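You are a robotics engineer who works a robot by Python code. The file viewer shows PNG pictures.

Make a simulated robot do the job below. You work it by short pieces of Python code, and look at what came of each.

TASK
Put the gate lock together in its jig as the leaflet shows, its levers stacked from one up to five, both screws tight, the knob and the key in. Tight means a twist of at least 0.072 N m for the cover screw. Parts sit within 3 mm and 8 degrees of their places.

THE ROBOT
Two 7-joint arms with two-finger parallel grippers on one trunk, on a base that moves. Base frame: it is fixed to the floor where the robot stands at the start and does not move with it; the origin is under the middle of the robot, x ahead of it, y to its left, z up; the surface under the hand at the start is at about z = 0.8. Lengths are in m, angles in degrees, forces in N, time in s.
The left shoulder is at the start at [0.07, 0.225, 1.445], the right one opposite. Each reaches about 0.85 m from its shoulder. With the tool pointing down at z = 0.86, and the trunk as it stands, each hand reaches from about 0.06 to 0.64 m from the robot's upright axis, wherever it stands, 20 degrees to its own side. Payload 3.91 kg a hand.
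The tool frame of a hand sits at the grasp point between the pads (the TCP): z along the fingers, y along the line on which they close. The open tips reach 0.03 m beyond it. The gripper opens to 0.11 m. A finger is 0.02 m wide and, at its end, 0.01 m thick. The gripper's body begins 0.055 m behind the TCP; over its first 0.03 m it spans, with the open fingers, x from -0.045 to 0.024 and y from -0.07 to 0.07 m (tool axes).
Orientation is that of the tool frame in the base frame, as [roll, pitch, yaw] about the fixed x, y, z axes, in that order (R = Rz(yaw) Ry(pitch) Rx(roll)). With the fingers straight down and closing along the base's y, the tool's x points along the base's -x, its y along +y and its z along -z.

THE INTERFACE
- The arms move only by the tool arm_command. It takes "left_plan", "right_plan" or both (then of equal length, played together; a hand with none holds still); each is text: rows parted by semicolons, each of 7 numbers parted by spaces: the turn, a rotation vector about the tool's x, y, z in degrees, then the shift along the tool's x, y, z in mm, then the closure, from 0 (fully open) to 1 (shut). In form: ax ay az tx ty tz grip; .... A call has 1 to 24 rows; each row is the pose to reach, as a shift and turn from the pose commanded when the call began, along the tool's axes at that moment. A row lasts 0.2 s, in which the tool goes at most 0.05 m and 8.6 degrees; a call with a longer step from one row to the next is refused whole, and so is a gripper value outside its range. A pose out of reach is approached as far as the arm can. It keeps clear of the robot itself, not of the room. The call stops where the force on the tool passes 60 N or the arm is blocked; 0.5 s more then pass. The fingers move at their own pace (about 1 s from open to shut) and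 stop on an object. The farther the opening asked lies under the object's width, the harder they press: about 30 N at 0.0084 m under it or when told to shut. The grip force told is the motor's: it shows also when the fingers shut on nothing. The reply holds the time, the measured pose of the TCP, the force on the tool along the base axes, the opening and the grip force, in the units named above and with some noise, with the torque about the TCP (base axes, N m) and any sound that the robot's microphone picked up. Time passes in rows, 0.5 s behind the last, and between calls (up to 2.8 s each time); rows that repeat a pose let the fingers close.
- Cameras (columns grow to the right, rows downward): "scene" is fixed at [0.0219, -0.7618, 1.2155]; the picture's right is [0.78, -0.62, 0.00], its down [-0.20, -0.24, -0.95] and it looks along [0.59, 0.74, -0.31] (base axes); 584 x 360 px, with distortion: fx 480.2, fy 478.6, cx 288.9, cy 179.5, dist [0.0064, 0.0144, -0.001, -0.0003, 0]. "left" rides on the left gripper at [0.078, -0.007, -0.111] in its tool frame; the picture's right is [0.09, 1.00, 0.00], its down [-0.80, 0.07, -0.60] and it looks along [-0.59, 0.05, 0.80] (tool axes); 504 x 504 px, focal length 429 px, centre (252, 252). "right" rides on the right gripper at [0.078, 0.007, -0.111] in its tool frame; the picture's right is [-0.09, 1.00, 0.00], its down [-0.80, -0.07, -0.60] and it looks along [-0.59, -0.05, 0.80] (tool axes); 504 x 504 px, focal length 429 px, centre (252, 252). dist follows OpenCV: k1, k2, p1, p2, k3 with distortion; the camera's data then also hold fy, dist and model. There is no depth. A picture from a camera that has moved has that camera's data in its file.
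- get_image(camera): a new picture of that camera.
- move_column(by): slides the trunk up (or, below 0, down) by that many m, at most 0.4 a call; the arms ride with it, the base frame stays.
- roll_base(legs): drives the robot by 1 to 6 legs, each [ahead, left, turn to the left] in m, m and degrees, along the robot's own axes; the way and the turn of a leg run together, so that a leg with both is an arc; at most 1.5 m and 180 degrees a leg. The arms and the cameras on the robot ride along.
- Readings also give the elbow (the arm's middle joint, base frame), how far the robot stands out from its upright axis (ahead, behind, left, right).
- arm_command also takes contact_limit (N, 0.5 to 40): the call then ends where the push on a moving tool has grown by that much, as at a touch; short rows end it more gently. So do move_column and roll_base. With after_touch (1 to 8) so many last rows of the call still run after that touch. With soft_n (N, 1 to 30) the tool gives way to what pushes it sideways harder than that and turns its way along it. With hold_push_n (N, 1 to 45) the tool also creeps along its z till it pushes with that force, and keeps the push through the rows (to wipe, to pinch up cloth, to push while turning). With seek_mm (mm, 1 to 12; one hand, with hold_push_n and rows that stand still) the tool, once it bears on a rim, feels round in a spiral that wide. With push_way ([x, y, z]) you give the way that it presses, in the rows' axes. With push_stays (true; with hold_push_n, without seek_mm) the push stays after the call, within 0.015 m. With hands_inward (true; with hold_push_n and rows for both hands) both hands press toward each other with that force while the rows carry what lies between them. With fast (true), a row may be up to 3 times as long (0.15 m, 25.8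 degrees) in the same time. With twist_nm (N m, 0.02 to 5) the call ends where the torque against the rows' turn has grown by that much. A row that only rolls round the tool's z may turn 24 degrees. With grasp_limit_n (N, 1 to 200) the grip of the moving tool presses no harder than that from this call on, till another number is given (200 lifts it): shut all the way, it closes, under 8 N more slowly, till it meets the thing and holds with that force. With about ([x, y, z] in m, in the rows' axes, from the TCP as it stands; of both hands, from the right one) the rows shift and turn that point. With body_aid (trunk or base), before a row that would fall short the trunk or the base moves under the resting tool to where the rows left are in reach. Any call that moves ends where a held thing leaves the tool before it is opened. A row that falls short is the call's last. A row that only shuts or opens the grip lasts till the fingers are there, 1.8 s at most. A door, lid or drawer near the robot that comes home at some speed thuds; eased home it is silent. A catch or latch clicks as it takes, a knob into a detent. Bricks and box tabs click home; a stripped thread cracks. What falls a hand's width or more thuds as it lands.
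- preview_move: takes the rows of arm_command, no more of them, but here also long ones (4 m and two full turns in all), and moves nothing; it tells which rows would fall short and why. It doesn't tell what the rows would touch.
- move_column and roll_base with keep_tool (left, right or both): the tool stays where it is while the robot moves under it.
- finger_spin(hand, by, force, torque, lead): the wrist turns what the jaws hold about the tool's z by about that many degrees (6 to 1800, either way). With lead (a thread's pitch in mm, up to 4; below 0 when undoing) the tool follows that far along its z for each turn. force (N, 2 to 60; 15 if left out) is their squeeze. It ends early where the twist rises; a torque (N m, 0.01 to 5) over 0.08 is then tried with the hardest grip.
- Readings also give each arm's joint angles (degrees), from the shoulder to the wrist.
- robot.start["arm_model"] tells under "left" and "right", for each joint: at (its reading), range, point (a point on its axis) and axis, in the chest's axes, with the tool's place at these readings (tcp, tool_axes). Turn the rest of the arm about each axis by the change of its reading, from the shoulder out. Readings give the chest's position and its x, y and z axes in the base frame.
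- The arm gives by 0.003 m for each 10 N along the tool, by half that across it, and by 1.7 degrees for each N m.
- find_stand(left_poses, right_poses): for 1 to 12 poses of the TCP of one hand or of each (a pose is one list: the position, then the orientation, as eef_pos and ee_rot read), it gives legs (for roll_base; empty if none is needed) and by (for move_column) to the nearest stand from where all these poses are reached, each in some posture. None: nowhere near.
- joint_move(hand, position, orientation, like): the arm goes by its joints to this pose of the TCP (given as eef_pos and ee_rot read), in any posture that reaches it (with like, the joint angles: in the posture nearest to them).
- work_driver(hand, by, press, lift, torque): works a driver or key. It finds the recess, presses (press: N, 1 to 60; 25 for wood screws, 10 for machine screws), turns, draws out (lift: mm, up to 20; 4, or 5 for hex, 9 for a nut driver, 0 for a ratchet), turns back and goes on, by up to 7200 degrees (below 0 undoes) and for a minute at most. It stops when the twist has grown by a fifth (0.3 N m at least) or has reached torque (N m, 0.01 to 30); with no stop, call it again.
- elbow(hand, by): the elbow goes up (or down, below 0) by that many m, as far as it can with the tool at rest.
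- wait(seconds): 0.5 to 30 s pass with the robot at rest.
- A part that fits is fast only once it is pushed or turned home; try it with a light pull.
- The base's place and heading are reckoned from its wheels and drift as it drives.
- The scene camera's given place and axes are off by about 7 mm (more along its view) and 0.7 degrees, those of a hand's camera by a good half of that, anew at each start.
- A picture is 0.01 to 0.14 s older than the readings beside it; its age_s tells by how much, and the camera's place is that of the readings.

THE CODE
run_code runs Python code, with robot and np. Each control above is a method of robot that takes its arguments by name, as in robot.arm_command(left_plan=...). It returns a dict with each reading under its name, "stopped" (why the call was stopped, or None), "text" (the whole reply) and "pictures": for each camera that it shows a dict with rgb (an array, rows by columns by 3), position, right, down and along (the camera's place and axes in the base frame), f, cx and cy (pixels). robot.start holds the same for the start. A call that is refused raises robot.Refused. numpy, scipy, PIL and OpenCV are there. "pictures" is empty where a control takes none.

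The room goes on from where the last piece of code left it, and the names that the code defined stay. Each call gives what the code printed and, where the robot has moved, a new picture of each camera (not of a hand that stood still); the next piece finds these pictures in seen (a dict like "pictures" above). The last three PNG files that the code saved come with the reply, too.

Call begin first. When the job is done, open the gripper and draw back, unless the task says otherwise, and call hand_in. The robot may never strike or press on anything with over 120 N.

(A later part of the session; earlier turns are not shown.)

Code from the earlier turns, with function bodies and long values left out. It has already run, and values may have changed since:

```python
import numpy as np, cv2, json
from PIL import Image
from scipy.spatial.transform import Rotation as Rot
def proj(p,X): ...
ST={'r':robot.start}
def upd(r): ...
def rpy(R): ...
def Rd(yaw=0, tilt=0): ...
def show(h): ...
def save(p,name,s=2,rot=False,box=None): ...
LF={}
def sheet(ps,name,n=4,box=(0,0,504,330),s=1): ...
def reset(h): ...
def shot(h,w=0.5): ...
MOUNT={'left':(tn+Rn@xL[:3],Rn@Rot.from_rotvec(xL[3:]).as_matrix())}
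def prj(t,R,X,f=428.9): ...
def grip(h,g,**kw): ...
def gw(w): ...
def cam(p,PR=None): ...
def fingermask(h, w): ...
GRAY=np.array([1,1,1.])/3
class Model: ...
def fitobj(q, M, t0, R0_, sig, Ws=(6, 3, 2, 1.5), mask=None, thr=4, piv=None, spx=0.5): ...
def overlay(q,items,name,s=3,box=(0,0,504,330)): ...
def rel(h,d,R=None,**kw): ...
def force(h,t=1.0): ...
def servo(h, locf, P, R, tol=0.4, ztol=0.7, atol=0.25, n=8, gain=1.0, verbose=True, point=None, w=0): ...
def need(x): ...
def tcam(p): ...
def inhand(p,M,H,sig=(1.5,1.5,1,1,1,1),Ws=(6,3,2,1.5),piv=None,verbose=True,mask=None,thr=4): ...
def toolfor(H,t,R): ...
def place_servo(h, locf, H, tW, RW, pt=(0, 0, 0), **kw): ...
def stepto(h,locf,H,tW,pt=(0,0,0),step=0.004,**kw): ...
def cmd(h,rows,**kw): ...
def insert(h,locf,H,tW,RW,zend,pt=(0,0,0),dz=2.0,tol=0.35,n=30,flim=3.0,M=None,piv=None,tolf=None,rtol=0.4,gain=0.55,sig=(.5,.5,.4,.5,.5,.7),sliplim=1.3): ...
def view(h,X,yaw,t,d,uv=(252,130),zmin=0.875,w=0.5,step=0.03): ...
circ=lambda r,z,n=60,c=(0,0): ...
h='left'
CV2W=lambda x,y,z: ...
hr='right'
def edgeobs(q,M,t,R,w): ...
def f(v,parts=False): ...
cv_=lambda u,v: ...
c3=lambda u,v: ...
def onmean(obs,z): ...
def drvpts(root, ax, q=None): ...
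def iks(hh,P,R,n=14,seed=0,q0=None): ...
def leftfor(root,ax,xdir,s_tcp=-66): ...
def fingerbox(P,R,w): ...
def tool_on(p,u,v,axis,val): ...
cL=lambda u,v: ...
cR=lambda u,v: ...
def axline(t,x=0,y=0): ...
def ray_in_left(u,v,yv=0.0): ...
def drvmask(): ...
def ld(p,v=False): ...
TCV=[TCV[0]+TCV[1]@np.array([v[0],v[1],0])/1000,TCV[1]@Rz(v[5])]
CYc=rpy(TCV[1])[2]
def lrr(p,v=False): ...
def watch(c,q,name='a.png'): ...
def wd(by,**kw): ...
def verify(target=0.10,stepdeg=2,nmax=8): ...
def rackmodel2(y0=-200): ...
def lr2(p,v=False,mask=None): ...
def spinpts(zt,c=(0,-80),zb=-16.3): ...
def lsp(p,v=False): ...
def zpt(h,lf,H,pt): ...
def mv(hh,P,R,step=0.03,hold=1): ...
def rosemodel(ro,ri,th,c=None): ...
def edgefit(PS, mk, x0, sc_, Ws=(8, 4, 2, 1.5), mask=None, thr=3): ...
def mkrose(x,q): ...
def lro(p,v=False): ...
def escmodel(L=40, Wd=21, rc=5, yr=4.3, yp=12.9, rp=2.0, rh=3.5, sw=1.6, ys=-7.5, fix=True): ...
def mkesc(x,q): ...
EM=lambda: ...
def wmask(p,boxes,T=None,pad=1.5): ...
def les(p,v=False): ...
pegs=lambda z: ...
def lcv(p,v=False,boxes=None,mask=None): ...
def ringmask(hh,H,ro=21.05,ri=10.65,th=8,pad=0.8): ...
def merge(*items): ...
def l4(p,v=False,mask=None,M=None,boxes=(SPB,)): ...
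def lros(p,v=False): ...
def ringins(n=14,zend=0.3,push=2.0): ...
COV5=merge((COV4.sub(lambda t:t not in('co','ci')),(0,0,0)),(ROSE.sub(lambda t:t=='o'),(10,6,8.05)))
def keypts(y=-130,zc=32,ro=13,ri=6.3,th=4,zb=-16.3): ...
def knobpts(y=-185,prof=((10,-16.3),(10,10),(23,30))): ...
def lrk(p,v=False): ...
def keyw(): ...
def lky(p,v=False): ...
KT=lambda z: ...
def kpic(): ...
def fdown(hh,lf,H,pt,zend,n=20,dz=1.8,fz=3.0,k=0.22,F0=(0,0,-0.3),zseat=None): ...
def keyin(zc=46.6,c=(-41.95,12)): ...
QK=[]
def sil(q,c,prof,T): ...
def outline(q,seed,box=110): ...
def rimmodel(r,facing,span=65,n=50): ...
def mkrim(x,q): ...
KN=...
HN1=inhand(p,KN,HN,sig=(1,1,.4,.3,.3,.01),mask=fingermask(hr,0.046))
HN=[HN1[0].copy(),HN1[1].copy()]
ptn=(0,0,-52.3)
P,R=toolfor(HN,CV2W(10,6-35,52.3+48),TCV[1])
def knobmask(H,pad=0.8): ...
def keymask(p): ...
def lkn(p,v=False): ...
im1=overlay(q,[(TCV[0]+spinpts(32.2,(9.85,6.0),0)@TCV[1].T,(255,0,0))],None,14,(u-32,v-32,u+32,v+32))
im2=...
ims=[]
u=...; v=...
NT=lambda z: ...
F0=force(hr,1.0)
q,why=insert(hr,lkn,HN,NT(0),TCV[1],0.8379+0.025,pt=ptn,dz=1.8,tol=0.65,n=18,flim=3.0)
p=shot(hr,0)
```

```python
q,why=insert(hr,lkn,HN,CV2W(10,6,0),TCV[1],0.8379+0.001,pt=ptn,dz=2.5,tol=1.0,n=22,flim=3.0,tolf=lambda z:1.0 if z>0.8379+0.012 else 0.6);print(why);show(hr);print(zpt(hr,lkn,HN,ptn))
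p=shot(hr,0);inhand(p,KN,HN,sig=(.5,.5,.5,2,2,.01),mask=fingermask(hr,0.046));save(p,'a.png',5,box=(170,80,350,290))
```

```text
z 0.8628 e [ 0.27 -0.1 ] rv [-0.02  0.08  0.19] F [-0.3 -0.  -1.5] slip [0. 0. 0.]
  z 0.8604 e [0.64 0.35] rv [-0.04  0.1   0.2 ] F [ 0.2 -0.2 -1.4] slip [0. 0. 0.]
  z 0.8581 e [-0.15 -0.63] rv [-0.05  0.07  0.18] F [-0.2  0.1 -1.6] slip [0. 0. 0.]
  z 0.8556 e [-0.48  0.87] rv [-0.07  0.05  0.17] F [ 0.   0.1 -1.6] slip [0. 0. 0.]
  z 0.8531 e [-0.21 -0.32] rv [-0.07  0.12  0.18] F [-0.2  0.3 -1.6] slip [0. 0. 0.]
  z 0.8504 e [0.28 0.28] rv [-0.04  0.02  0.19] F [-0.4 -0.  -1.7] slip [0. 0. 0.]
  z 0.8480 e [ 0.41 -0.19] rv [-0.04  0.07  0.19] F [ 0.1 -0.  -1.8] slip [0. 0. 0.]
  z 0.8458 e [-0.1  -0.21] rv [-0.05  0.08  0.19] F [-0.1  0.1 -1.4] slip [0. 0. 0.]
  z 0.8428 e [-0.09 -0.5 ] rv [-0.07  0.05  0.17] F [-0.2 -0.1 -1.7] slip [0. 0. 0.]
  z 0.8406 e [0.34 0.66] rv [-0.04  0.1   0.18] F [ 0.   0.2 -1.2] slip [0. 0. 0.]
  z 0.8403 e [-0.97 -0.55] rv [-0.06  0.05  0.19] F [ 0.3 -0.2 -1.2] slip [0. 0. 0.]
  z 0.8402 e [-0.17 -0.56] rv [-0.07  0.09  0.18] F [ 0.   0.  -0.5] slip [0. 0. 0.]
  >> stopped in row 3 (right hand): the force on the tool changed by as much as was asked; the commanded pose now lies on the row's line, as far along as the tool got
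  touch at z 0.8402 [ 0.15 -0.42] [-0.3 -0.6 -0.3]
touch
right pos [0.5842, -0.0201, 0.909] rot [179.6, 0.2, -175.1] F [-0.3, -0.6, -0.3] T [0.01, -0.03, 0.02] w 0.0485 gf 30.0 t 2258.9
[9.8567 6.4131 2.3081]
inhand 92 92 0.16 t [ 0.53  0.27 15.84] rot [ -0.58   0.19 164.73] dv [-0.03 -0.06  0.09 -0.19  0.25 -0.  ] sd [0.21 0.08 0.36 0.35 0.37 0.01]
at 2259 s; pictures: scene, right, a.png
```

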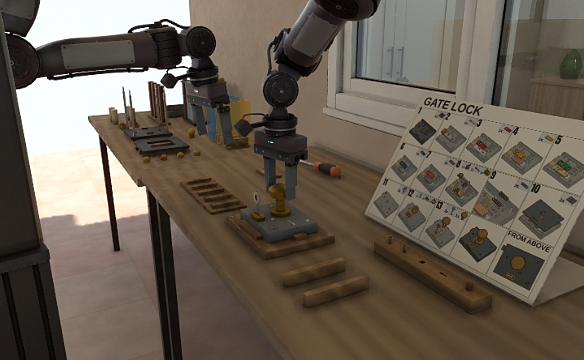

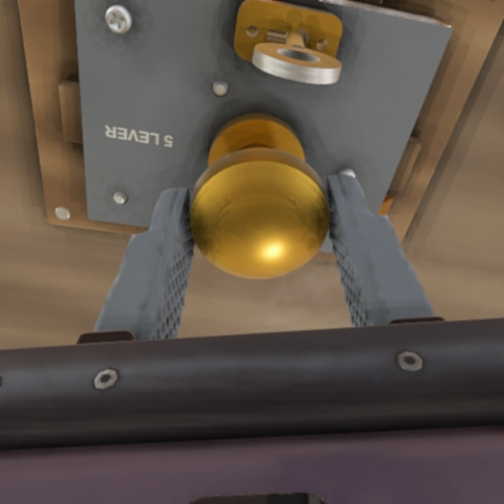

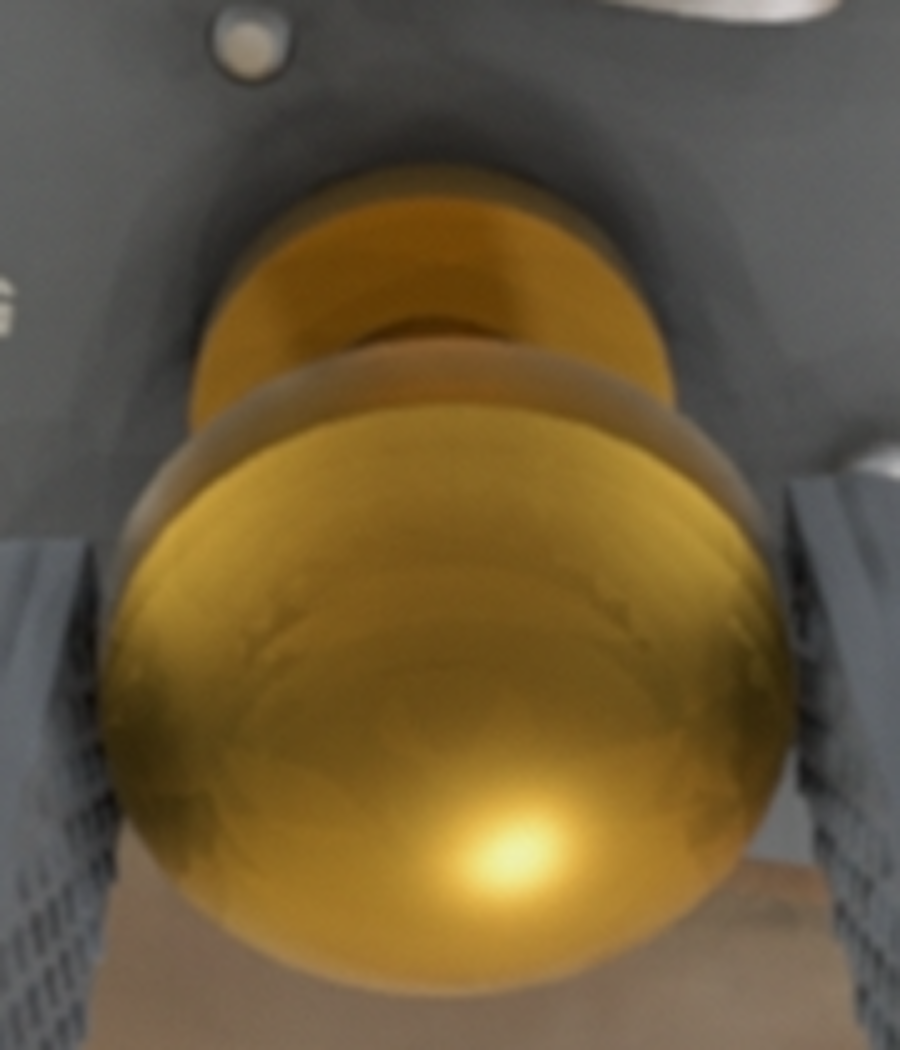

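```python
for f_ in (7,14):
    r=cmd(hr,[[0,0,0,0,0,0,1.0]]*8,hold_push_n=f_);show(hr);print(zpt(hr,lkn,HN,ptn))
    p=shot(hr,0);inhand(p,KN,HN,sig=(.5,.5,.5,2,2,.01),mask=fingermask(hr,0.046))
```

```text
right pos [0.5849, -0.0196, 0.9088] rot [179.7, 0.0, -175.2] F [-0.6, -0.9, 6.4] T [-0.08, 0.02, 0.0] w 0.0485 gf 30.1 t 2260.7
[10.5075  6.9488  2.1397]
inhand 92 92 0.14 t [ 0.52  0.26 15.86] rot [ -0.64   0.22 164.73] dv [-0.02 -0.06  0.07 -0.25  0.28 -0.  ] sd [0.21 0.08 0.36 0.35 0.37 0.01]
right pos [0.5859, -0.0189, 0.9077] rot [179.6, 0.1, -175.1] F [-0.8, -1.0, 12.8] T [-0.09, 0.09, -0.02] w 0.0485 gf 29.5 t 2262.4
[10.9929  7.1523  2.1261]
inhand 92 92 0.15 t [ 0.48  0.26 15.82] rot [ -0.74   0.5  164.73] dv [ 0.02 -0.05  0.12 -0.36  0.56 -0.  ] sd [0.21 0.08 0.36 0.35 0.36 0.01]
at 2262 s; pictures: scene
```

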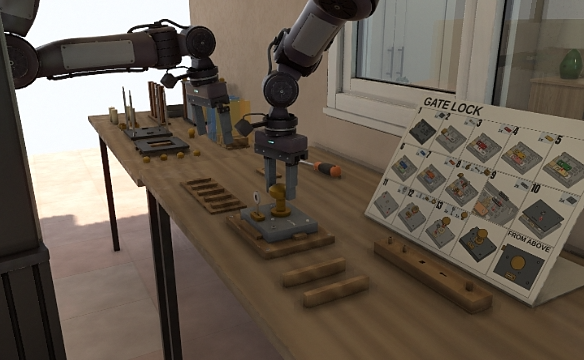

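```python
reset(hr);rel(hr,(-0.6,-0.6,1.0),hold=2);print(force(hr,0.5),zpt(hr,lkn,HN,ptn))
for i in range(3):
    r=rel(hr,(0,0,1.5),step=0.001,hold=3,contact_limit=5);print(force(hr,0.5),np.round(zpt(hr,lkn,HN,ptn),2))
    if r['stopped']:break
p=shot(hr,0);inhand(p,KN,HN,sig=(.5,.5,.5,2,2,.01),mask=fingermask(hr,0.046));save(p,'a.png',5,box=(170,80,350,290))
```

```text
[0.7 0.  9.6] [10.7497  7.2239  2.1249]
[ 0.4 -0.7  7.2] [10.29  7.21  2.14]
[-0.2  0.3  3. ] [9.43 5.57 2.27]
[ 0.1  0.9 -2.6] [9.66 5.17 2.96]
inhand 92 92 0.16 t [ 0.55  0.27 15.85] rot [ -0.49   0.05 164.73] dv [-0.06 -0.06  0.08 -0.11  0.1  -0.  ] sd [0.21 0.08 0.36 0.35 0.37 0.01]
at 2269 s; pictures: scene, a.png
```

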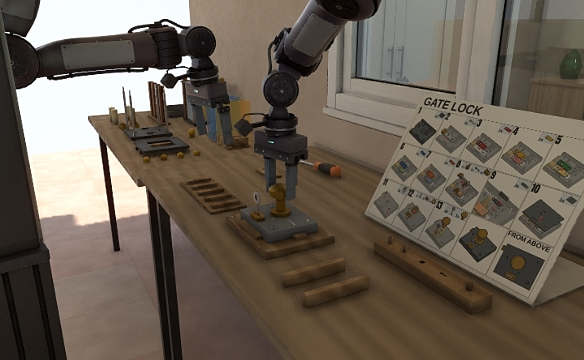

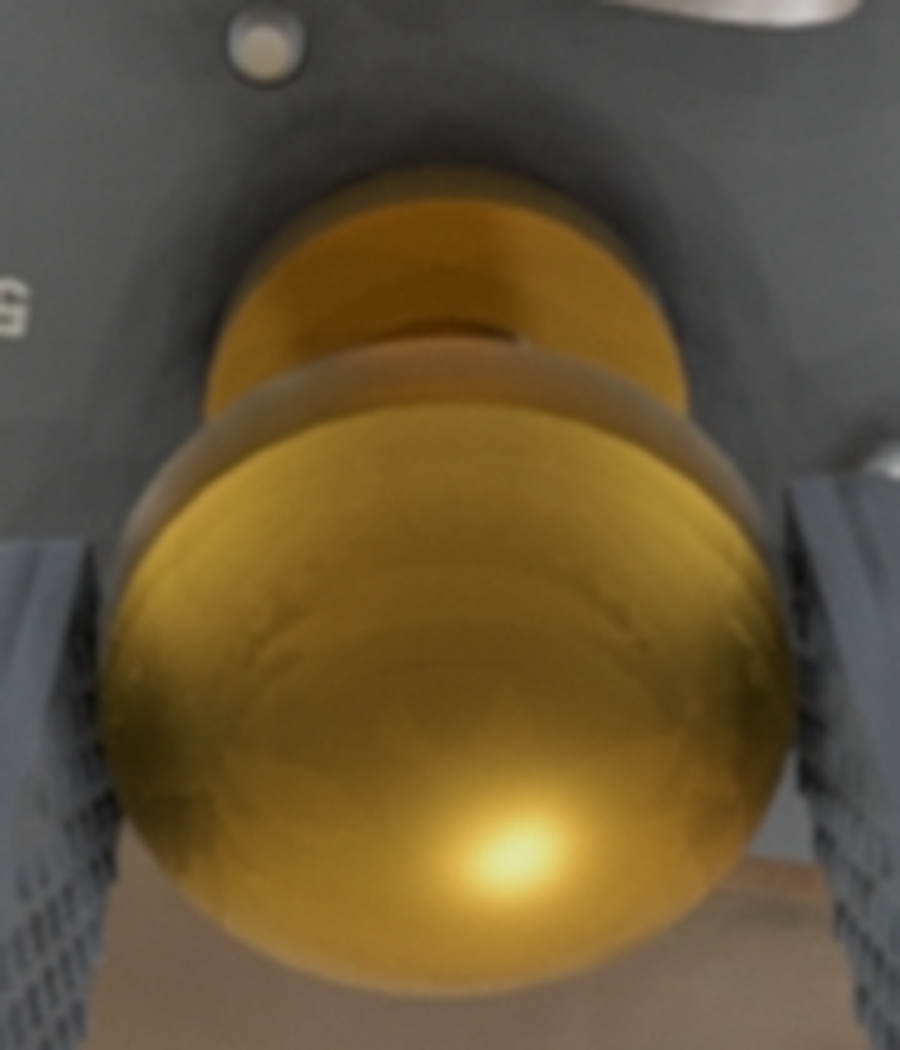

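```python
q,okk=place_servo(hr,lkn,HN,CV2W(10,6,2.9),TCV[1],pt=ptn,tol=0.5,ztol=1.0,atol=0.5,gain=0.6,n=5)
for i in range(5):
    X=zpt(hr,lkn,HN,ptn);e=np.array([10,6])-X[:2]
    r=rel(hr,TCV[1]@np.r_[e*0.5,-2.3],step=0.001,hold=3,contact_limit=15);F_=np.array(ST['all'].get(hr+'_mean force',ST['all'][hr+'_wrist_force']))
    Hn=inhand(shot(hr,0),KN,HN,sig=(.5,.5,1,2,2,.01),mask=fingermask(hr,0.046),verbose=False)
    print(np.round(F_,1),np.round(zpt(hr,lkn,Hn,ptn),2),'slip',np.round((Hn[0]-HN[0])*1000,1))
    if F_[2]>28 or r['stopped'] or 'snap' in r['text']:break
show(hr)
```

```text
servo [ 0.47  0.76 -0.04] [-0.11  0.06  0.19] 215 0.16
  servo [ 0.4   0.07 -0.69] [0.   0.06 0.2 ] 217 0.16
[-0.1  0.2  2.2] [9.99 6.09 2.36] slip [ 0.1 -0.  -0.1]
[-0.5 -0.3 10.1] [10.46  6.53  2.33] slip [ 0.1 -0.  -0.2]
[-0.4 -0.5 15. ] [10.28  6.64  2.19] slip [ 0.1 -0.  -0.1]
[-0.2 -0.2 19.1] [10.01  6.69  2.14] slip [ 0.1 -0.  -0.1]
[-0.7  0.6 23.2] [10.37  6.4   2.12] slip [-0.2  0.2 -0.8]
right pos [0.5866, -0.0197, 0.9072] rot [179.3, 0.5, -175.1] F [-0.6, 0.1, 22.1] T [0.01, 0.01, 0.02] w 0.0485 gf 30.2 t 2276.4
at 2276 s; pictures: scene
```

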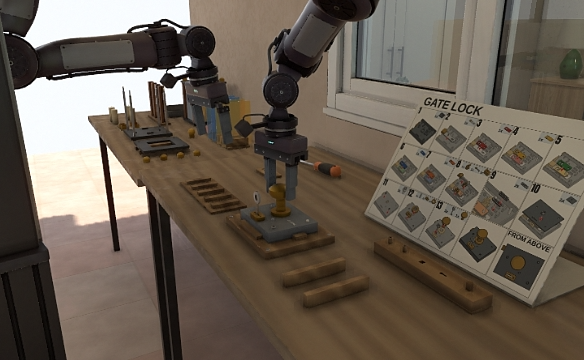

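```python
for i in range(8):
    F_=np.array(ST['all'].get(hr+'_mean force',ST['all'][hr+'_wrist_force']))
    if F_[2]<1.5:break
    X=zpt(hr,lkn,HN,ptn);e=np.array([10,6])-X[:2]
    rel(hr,TCV[1]@np.r_[e*0.4,min(3,F_[2]*0.28+0.1)],step=0.001,hold=3)
print(force(hr,0.5),zpt(hr,lkn,HN,ptn))
grip(hr,gw(0.060));upd(robot.wait(seconds=0.5));reset(hr);show(hr)
r=rel(hr,(0,0,45),step=0.008,hold=1)
KNB=(-15,35,-19,31,8,62)
def lall(p,v=False): return l4(p,v,M=COV5.sub(lambda t:True),boxes=(KNB,),mask=keymask(p))
p=shot(hr,0.5);q=lall(p,True)
t,R,s_=fitobj(q,KN,CV2W(10,6,54.6),TCV[1],(1.5,1.5,.8,1,1,.01),Ws=(4,2,1.5),mask=fingermask(hr,0.06));print(s_['n'],s_['inl'],s_['rms'],np.round(s_['v'],2),np.round(s_['sd'],2))
overlay(q,[(TCV[0]+COV5.X@TCV[1].T,(0,255,0)),(t+KN.X@R.T,(255,0,0))],'a.png',3);
```

```text
[1.9 2.9 1.8] [8.7359 5.9748 1.558 ]
right pos [0.5833, -0.0203, 0.9078] rot [179.0, 0.2, -175.2] F [0.4, 1.1, 0.1] T [-0.02, -0.02, 0.04] w 0.0593 gf 0.0 t 2284.4
loc 145 143 0.13 [-1.4  -1.68 -0.6   0.01 -0.    0.08] [0.1  0.05 0.16 0.07 0.07 0.08]
100 100 0.11 [-0.14  0.01 -0.06 -0.13  0.15  0.  ] [0.22 0.09 0.51 0.47 0.51 0.01]
at 2286 s; pictures: scene, right, a.png
```

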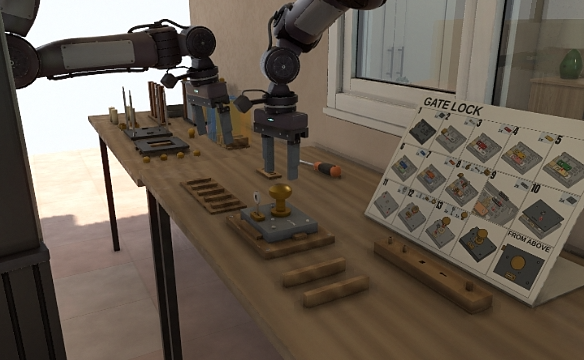

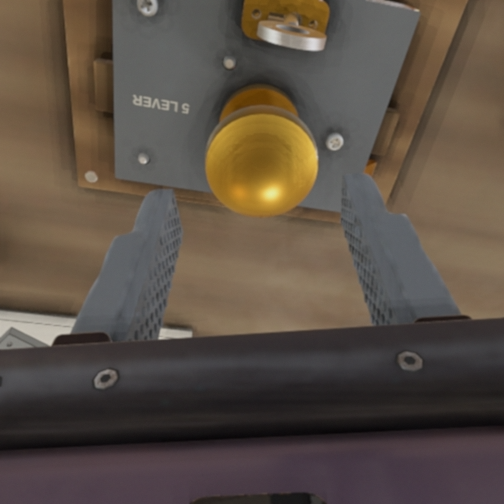

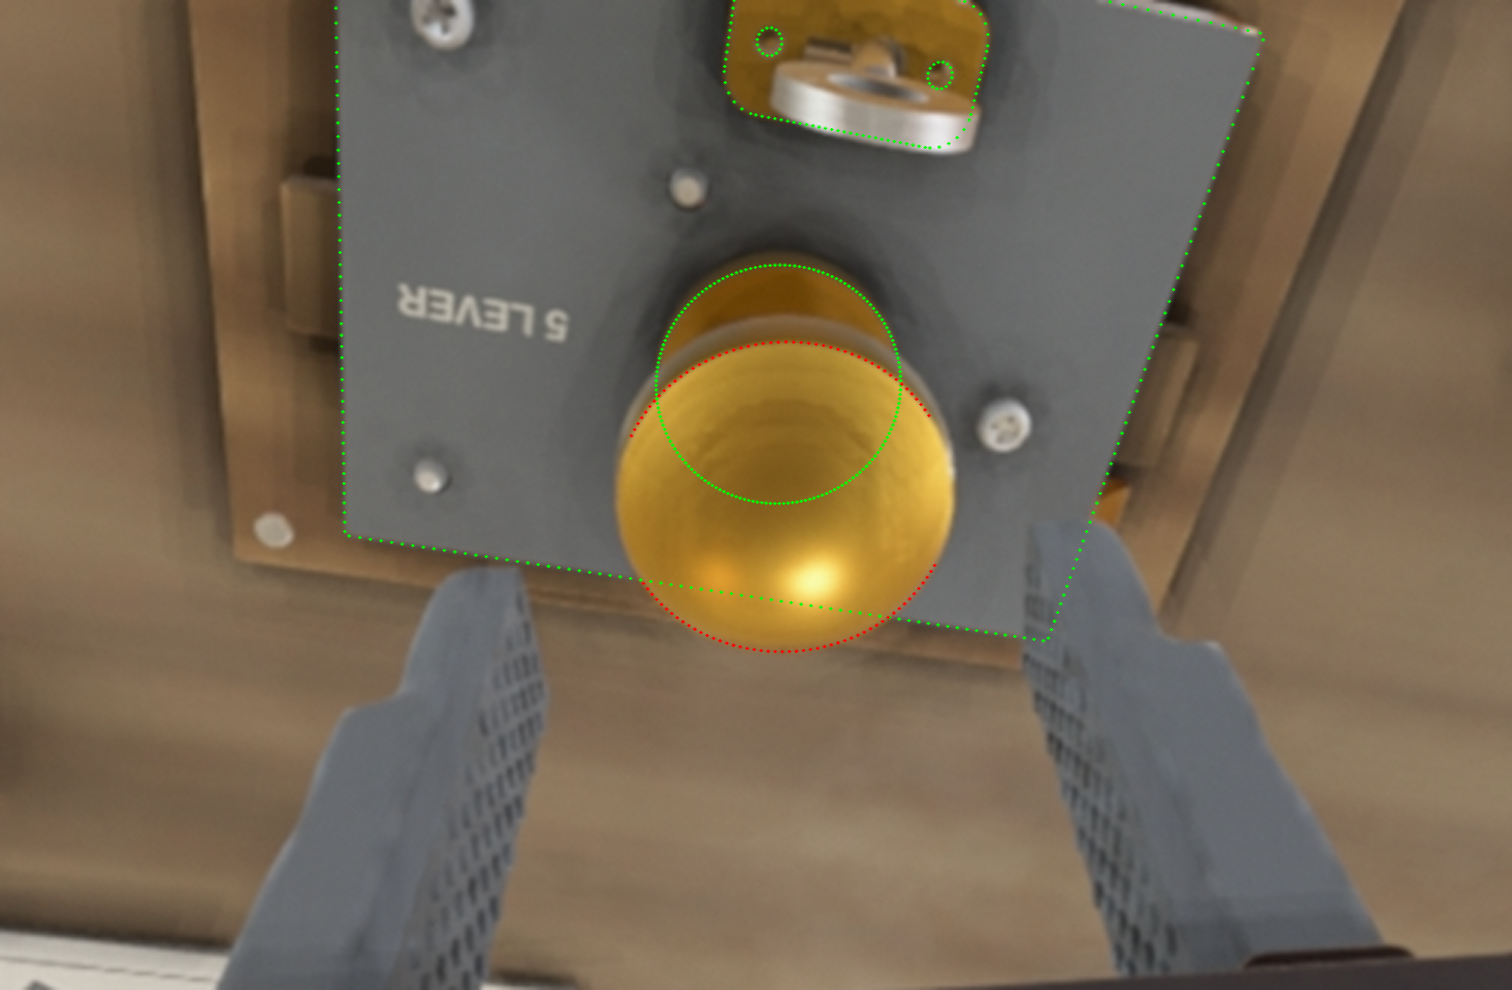

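```python
grip(hr,gw(0.001))
HT=[np.array([0,0,0.0303]),HN[1]]
def lal2(p,v=False): return l4(p,v,M=COV5,boxes=(KNB,),mask=keymask(p))
q,okk=servo(hr,lal2,CV2W(10,6,68),Rd(CYc+15,0),tol=0.8,ztol=1.2,atol=0.5,gain=0.7,n=5,point=HT[0])
r=rel(hr,(0,0,-14),step=0.001,hold=1,contact_limit=3);print(force(hr,0.5),zpt(hr,lal2,HT,(0,0,0)))
need(r['stopped'])
for i in range(7):
    X=zpt(hr,lal2,HT,(0,0,0));e=np.array([10,6])-X[:2]
    r=rel(hr,TCV[1]@np.r_[e*0.4,-2.6],step=0.001,hold=3,contact_limit=15);F_=np.array(ST['all'].get(hr+'_mean force',ST['all'][hr+'_wrist_force']))
    print(np.round(F_,1),np.round(zpt(hr,lal2,HT,(0,0,0)),2))
    if F_[2]>31 or r['stopped'] or 'snap' in r['text'] or np.hypot(*F_[:2])>8:break
r=rel(hr,(0,0,30),step=0.003,hold=1);show(hr)
```

```text
servo [ -0.04   1.38 -16.97] [-0.59  0.05 -0.12] 176 0.13
  servo [ 0.09  0.84 -4.02] [ 0.19  0.13 -0.11] 175 0.14
  servo [ 0.77  0.83 -1.03] [ 0.19  0.16 -0.08] 176 0.14
  servo [ 0.66  0.87 -1.19] [ 0.19  0.16 -0.08] 177 0.15
  servo [ 0.18 -0.32  0.19] [ 0.13  0.11 -0.1 ] 179 0.15
  >> stopped in row 7 (right hand): the force on the tool changed by as much as was asked; the commanded pose now lies on the row's line, as far along as the tool got
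[-0.5  0.3 -0.3] [ 9.9437  5.1016 64.4695]
[-0.6  0.  10.5] [10.35  6.69 64.4 ]
[-0.7 -0.6 16.4] [11.24  7.87 64.46]
[-0.8 -0.8 22.1] [10.52  7.63 64.41]
[-0.4 -0.9 28.8] [10.36  7.37 64.35]
[-1.  -1.4 33.7] [10.57  7.22 64.34]
right pos [0.5828, -0.02, 0.9491] rot [-179.7, 0.3, -175.2] F [0.1, 0.6, -0.5] T [-0.02, -0.03, -0.01] w 0.0 gf 23.2 t 2302.5
at 2303 s; pictures: scene, right
```

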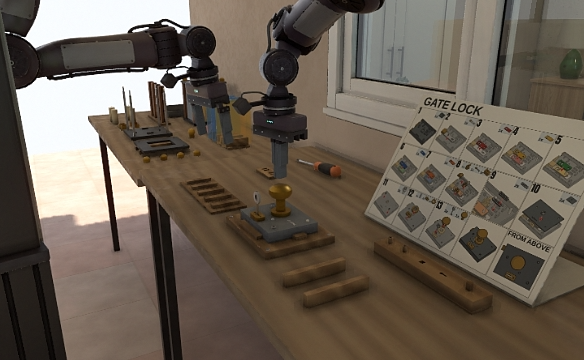

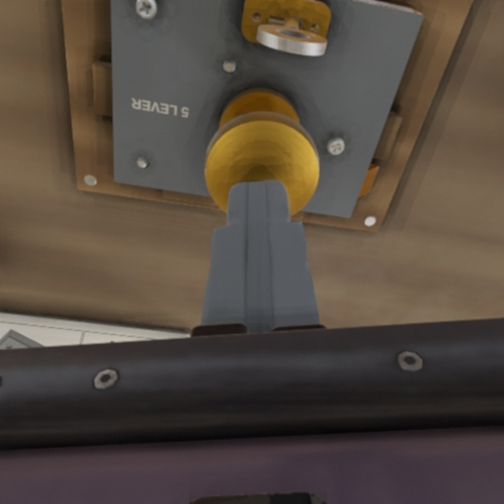

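```python
rel(hr,(0,0,40),step=0.02,hold=0);grip(hr,0.0);mv(hr,np.array([0.56,-0.28,1.02]),Rd(15,0),step=0.03)
grip(h,gw(0.042))
Rg=Rd(CYc,0);Pk=CV2W(-42,12,41+30.3)
mv(h,Pk+[0,0.03,0.07],Rg,step=0.025);mv(h,Pk+[0,0,0.035],Rg,step=0.012,hold=2)
def kview(name='a.png',c=(-41.95,12),zc=46.0):
    p=shot(h,0.5);q=lall(p,True);u,v=proj(q,CV2W(-42,12,30)).astype(int)
    im=overlay(q,[(TCV[0]+keyin(zc,c)@TCV[1].T,(255,0,0))],name,7,(u-75,v-65,u+75,v+75));return p,q
p,q=kview();print(ST['all']['left_joint angles'],TCV[1].T@(q['P']-TCV[0])*1000)
```

```text
right [0.5619, -0.2792, 1.0195] [71.6, 64.3, -100.9, 111.4, -66.8, -16.9, 119.3] [0.4, -0.9, 0.1]
left [0.5343, 0.0268, 0.9811] [-7.3, 4.8, -34.7, 106.2, -4.1, -97.3, 28.8] [0.4, -0.1, -0.1]
left [0.5346, -0.0028, 0.9469] [-4.0, 3.5, -39.2, 97.4, -2.9, -91.8, 32.0] [0.0, 0.0, -0.5]
loc 168 165 0.14 [ 0.07 -0.78 -0.29 -0.01  0.01 -0.02] [0.09 0.09 0.21 0.07 0.08 0.13]
[-4.1, 3.5, -39.2, 97.4, -2.9, -91.8, 32.0] [-42.1408  13.6413 109.3933]
at 2313 s; pictures: scene, right, left, a.png
```

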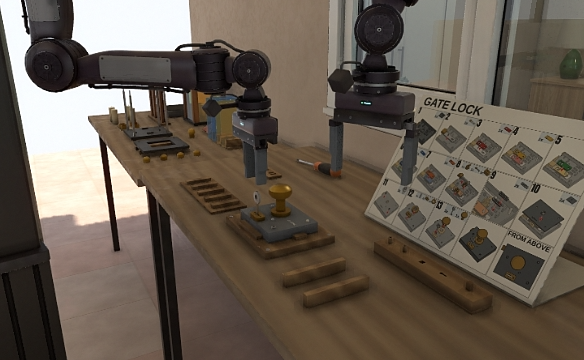

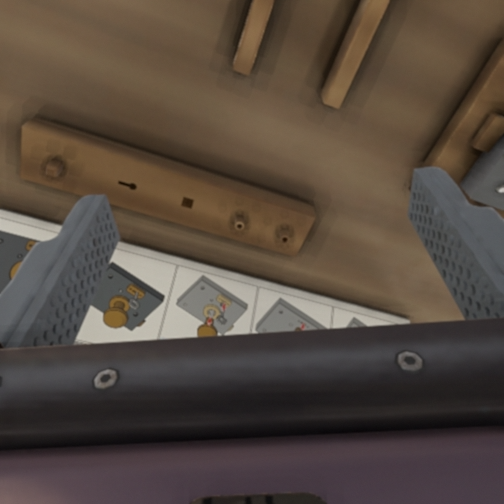

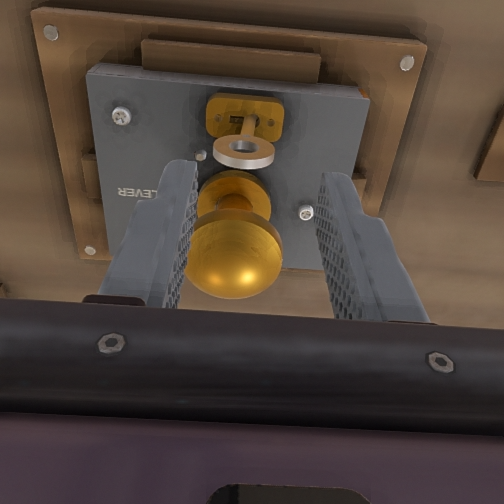

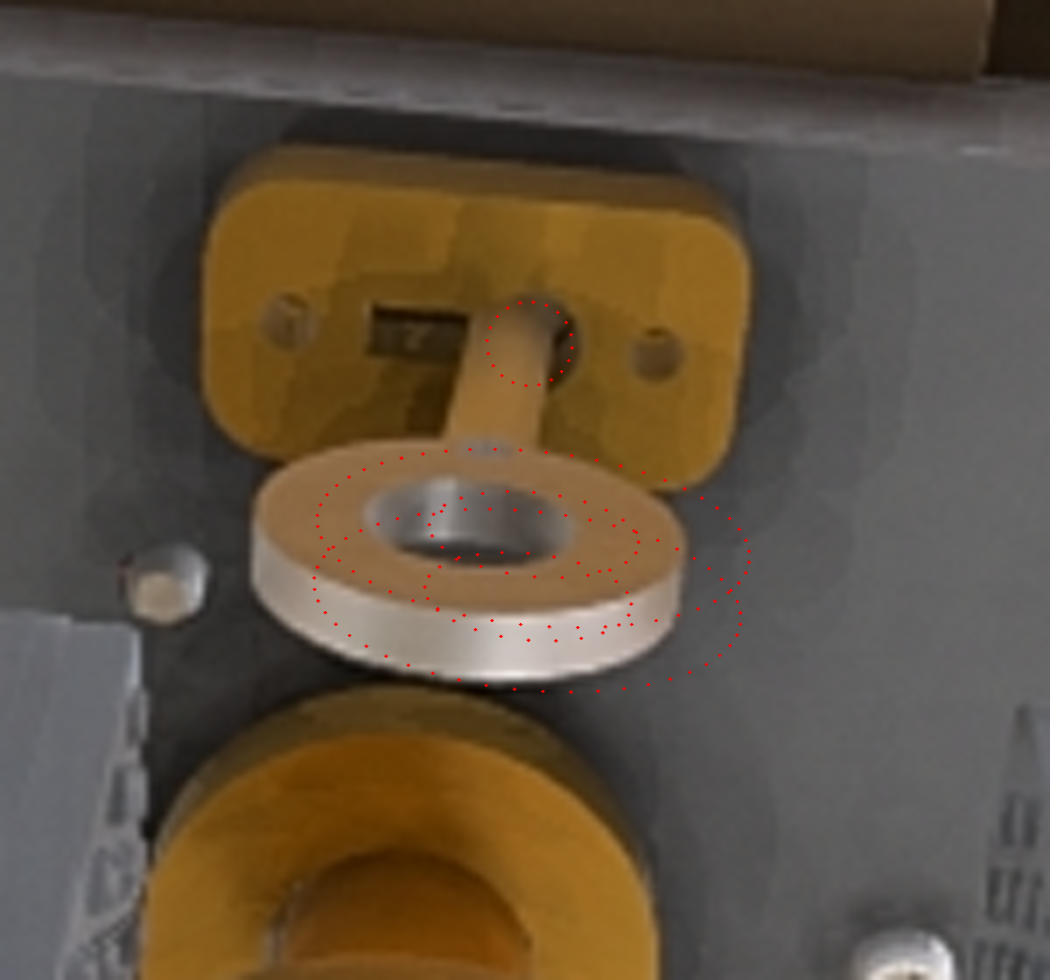

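```python
BOW=Model()
for a in np.radians(np.arange(0,360,6)):
    d=np.array([0,np.cos(a),np.sin(a)])
    if abs(d[1])>0.75: BOW.add(np.array([2,0,0])+13*d,-d,GRAY,'o');BOW.add(np.array([0,0,0])+13*d,-d,GRAY,'o')
BOW.done()
def hand_to(x,y,z,**kw):
    q=lall(shot(h,0));need(q['st']['inl']>50);e=(CV2W(x,y,z+30.3)-q['P'])*1000;r=rel(h,e*kw.pop('gain',1),hold=2,**kw);need(not r['stopped']);q=lall(shot(h,0));return TCV[1].T@(q['P']-TCV[0])*1000-[0,0,30.3]
print(hand_to(-42,9,64,step=0.006));print(hand_to(-42,9,42,step=0.004,contact_limit=3))
PS=[shot(h,0)]
for y in (12,14,15.5,17,18.2,19.3):
    print(np.round(hand_to(-42,y,41,step=0.001,gain=0.85,contact_limit=3),1),ST['all']['left_grip_width']);PS.append(shot(h,0))
p,q=kview();sheet(PS,'b.png',n=4,box=(170,110,350,250),s=2.7)
```

```text
[-41.8972   7.4786  63.0105]
[-41.6151   9.7577  42.3828]
[-42.7  11.9  40.6] 0.0422
[-41.4  13.7  41. ] 0.0422
[-41.9  15.   41.1] 0.0422
[-42.1  17.1  41.1] 0.0422
[-41.7  18.   41.3] 0.0422
[-42.4  19.6  41. ] 0.0422
loc 154 146 0.12 [-0.53 -0.38 -0.3   0.01 -0.01  0.02] [0.09 0.08 0.18 0.07 0.08 0.11]
at 2323 s; pictures: scene, left, a.png, b.png
```

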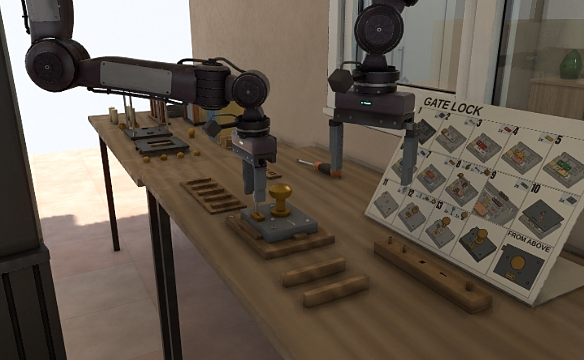

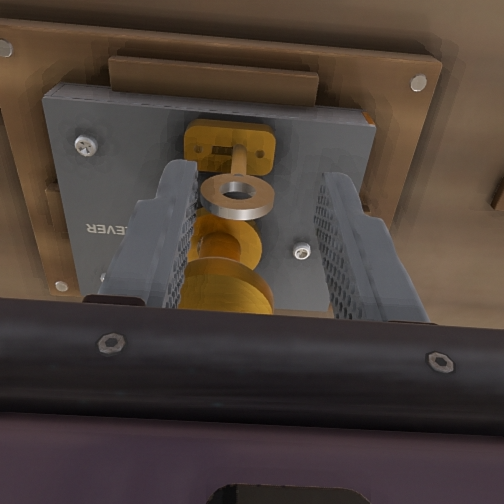

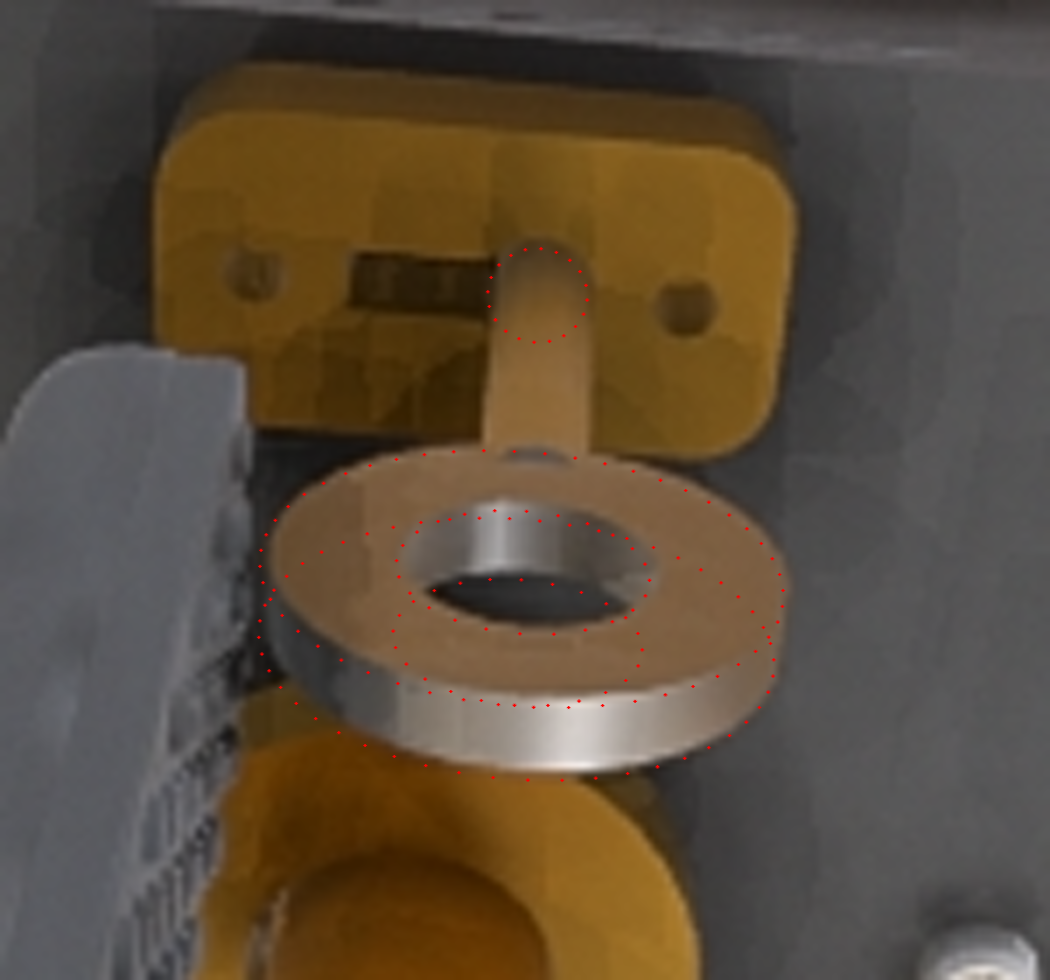

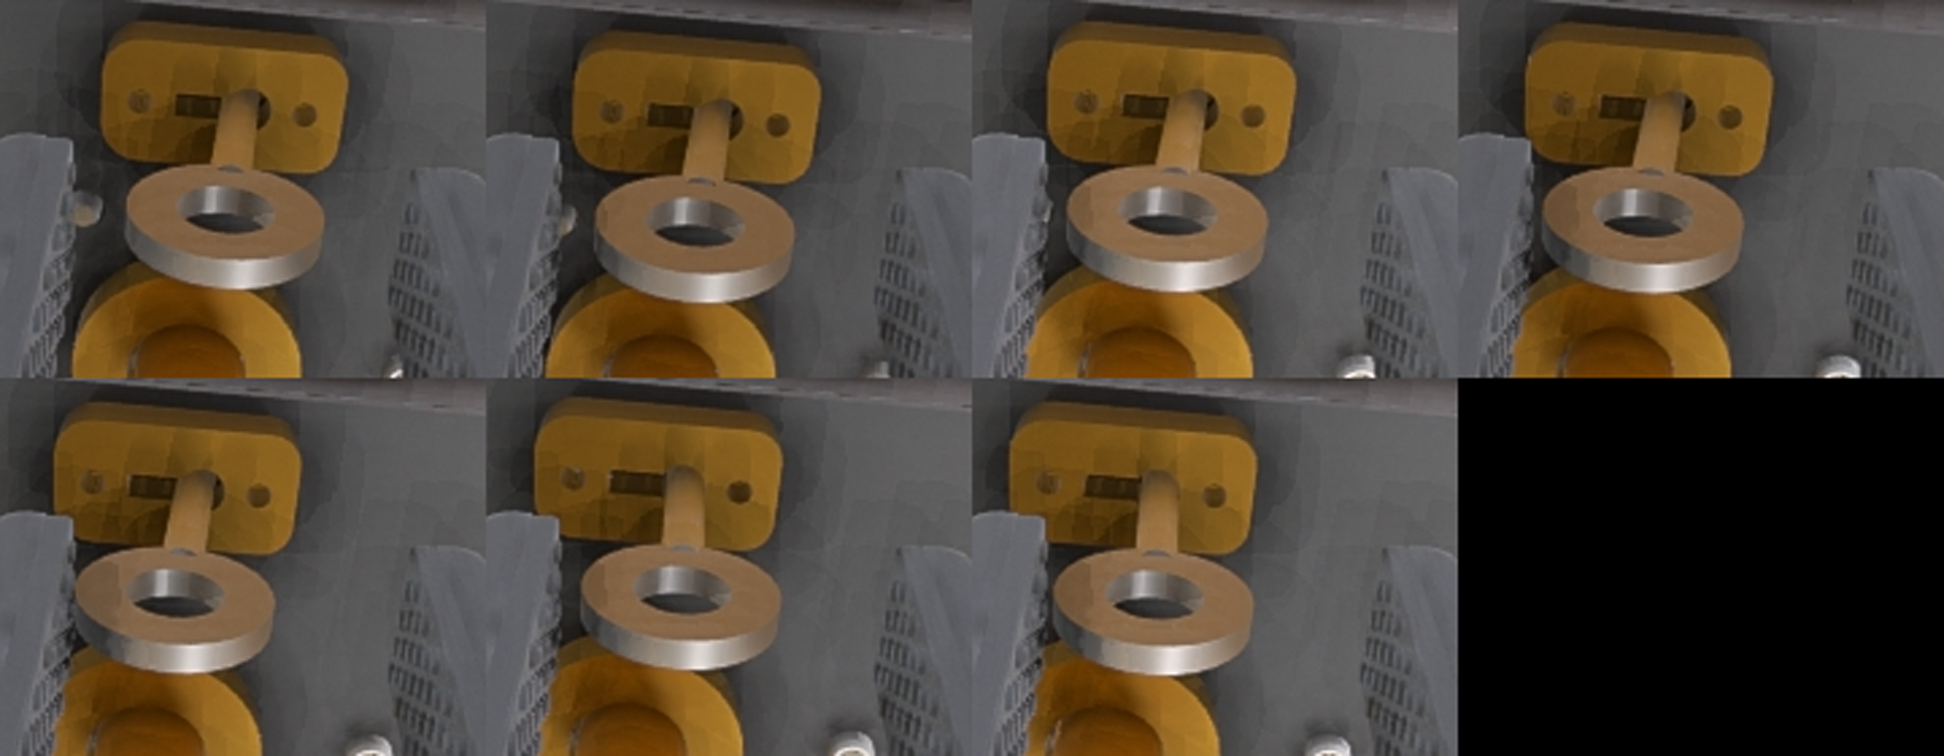

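```python
print(hand_to(-42,12,41,step=0.003));r=rel(h,(0,0,60),step=0.008,hold=1);need(not r['stopped']);grip(h,0.0)
PF=[]
for yaw,t,d in ((CYc,18,0.29),(CYc-60,10,0.29),(CYc+55,8,0.29)):
    p=view(h,CV2W(-10,10,25),yaw,t,d,uv=(252,150),zmin=0.96);print(ST['all']['left_eef_pos'],ST['all']['left_joint angles'])
    if p is not None:PF.append(p)
ims=[]
for p in PF:
    q=lall(p,True)
    ims.append(overlay(q,[(TCV[0]+keyin(46.0)@TCV[1].T,(255,0,0)),(CV2W(10,6,54.5)+circ(24,0,60),(0,255,0))],None,3,(90,0,420,300)))
lf=LF[(0.33,0.052)]['rgb'][60:240,60:250][::-1,::-1];ims.append(cv2.resize(np.ascontiguousarray(lf),(990,900),interpolation=cv2.INTER_CUBIC))
while len(ims)<4: ims.append(ims[0]*0)
Image.fromarray(np.vstack([np.hstack(ims[:2]),np.hstack(ims[2:4])])).save('a.png')
```

```text
[-41.5946  11.1532  40.493 ]
[0.4866, 0.0044, 1.0018] [4.6, 28.4, -66.5, 119.1, 5.1, -84.8, 54.7]
[0.5419, 0.0473, 1.0117] [-17.1, -6.8, -15.6, 114.8, -24.9, -94.9, -32.9]
[0.5264, -0.0518, 1.0145] [13.0, 6.3, -65.7, 100.7, 27.6, -104.4, 82.3]
loc 262 262 0.13 [-0.08 -0.71 -1.02  0.01  0.02 -0.1 ] [0.15 0.06 0.19 0.07 0.07 0.08]
loc 145 142 0.1 [-1.08  0.2  -0.12  0.01  0.   -0.02] [0.12 0.34 0.42 0.07 0.08 0.21]
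loc 148 147 0.14 [ 0.32 -1.37  0.01 -0.01  0.   -0.01] [0.12 0.32 0.44 0.07 0.08 0.19]
at 2336 s; pictures: scene, left, a.png
```

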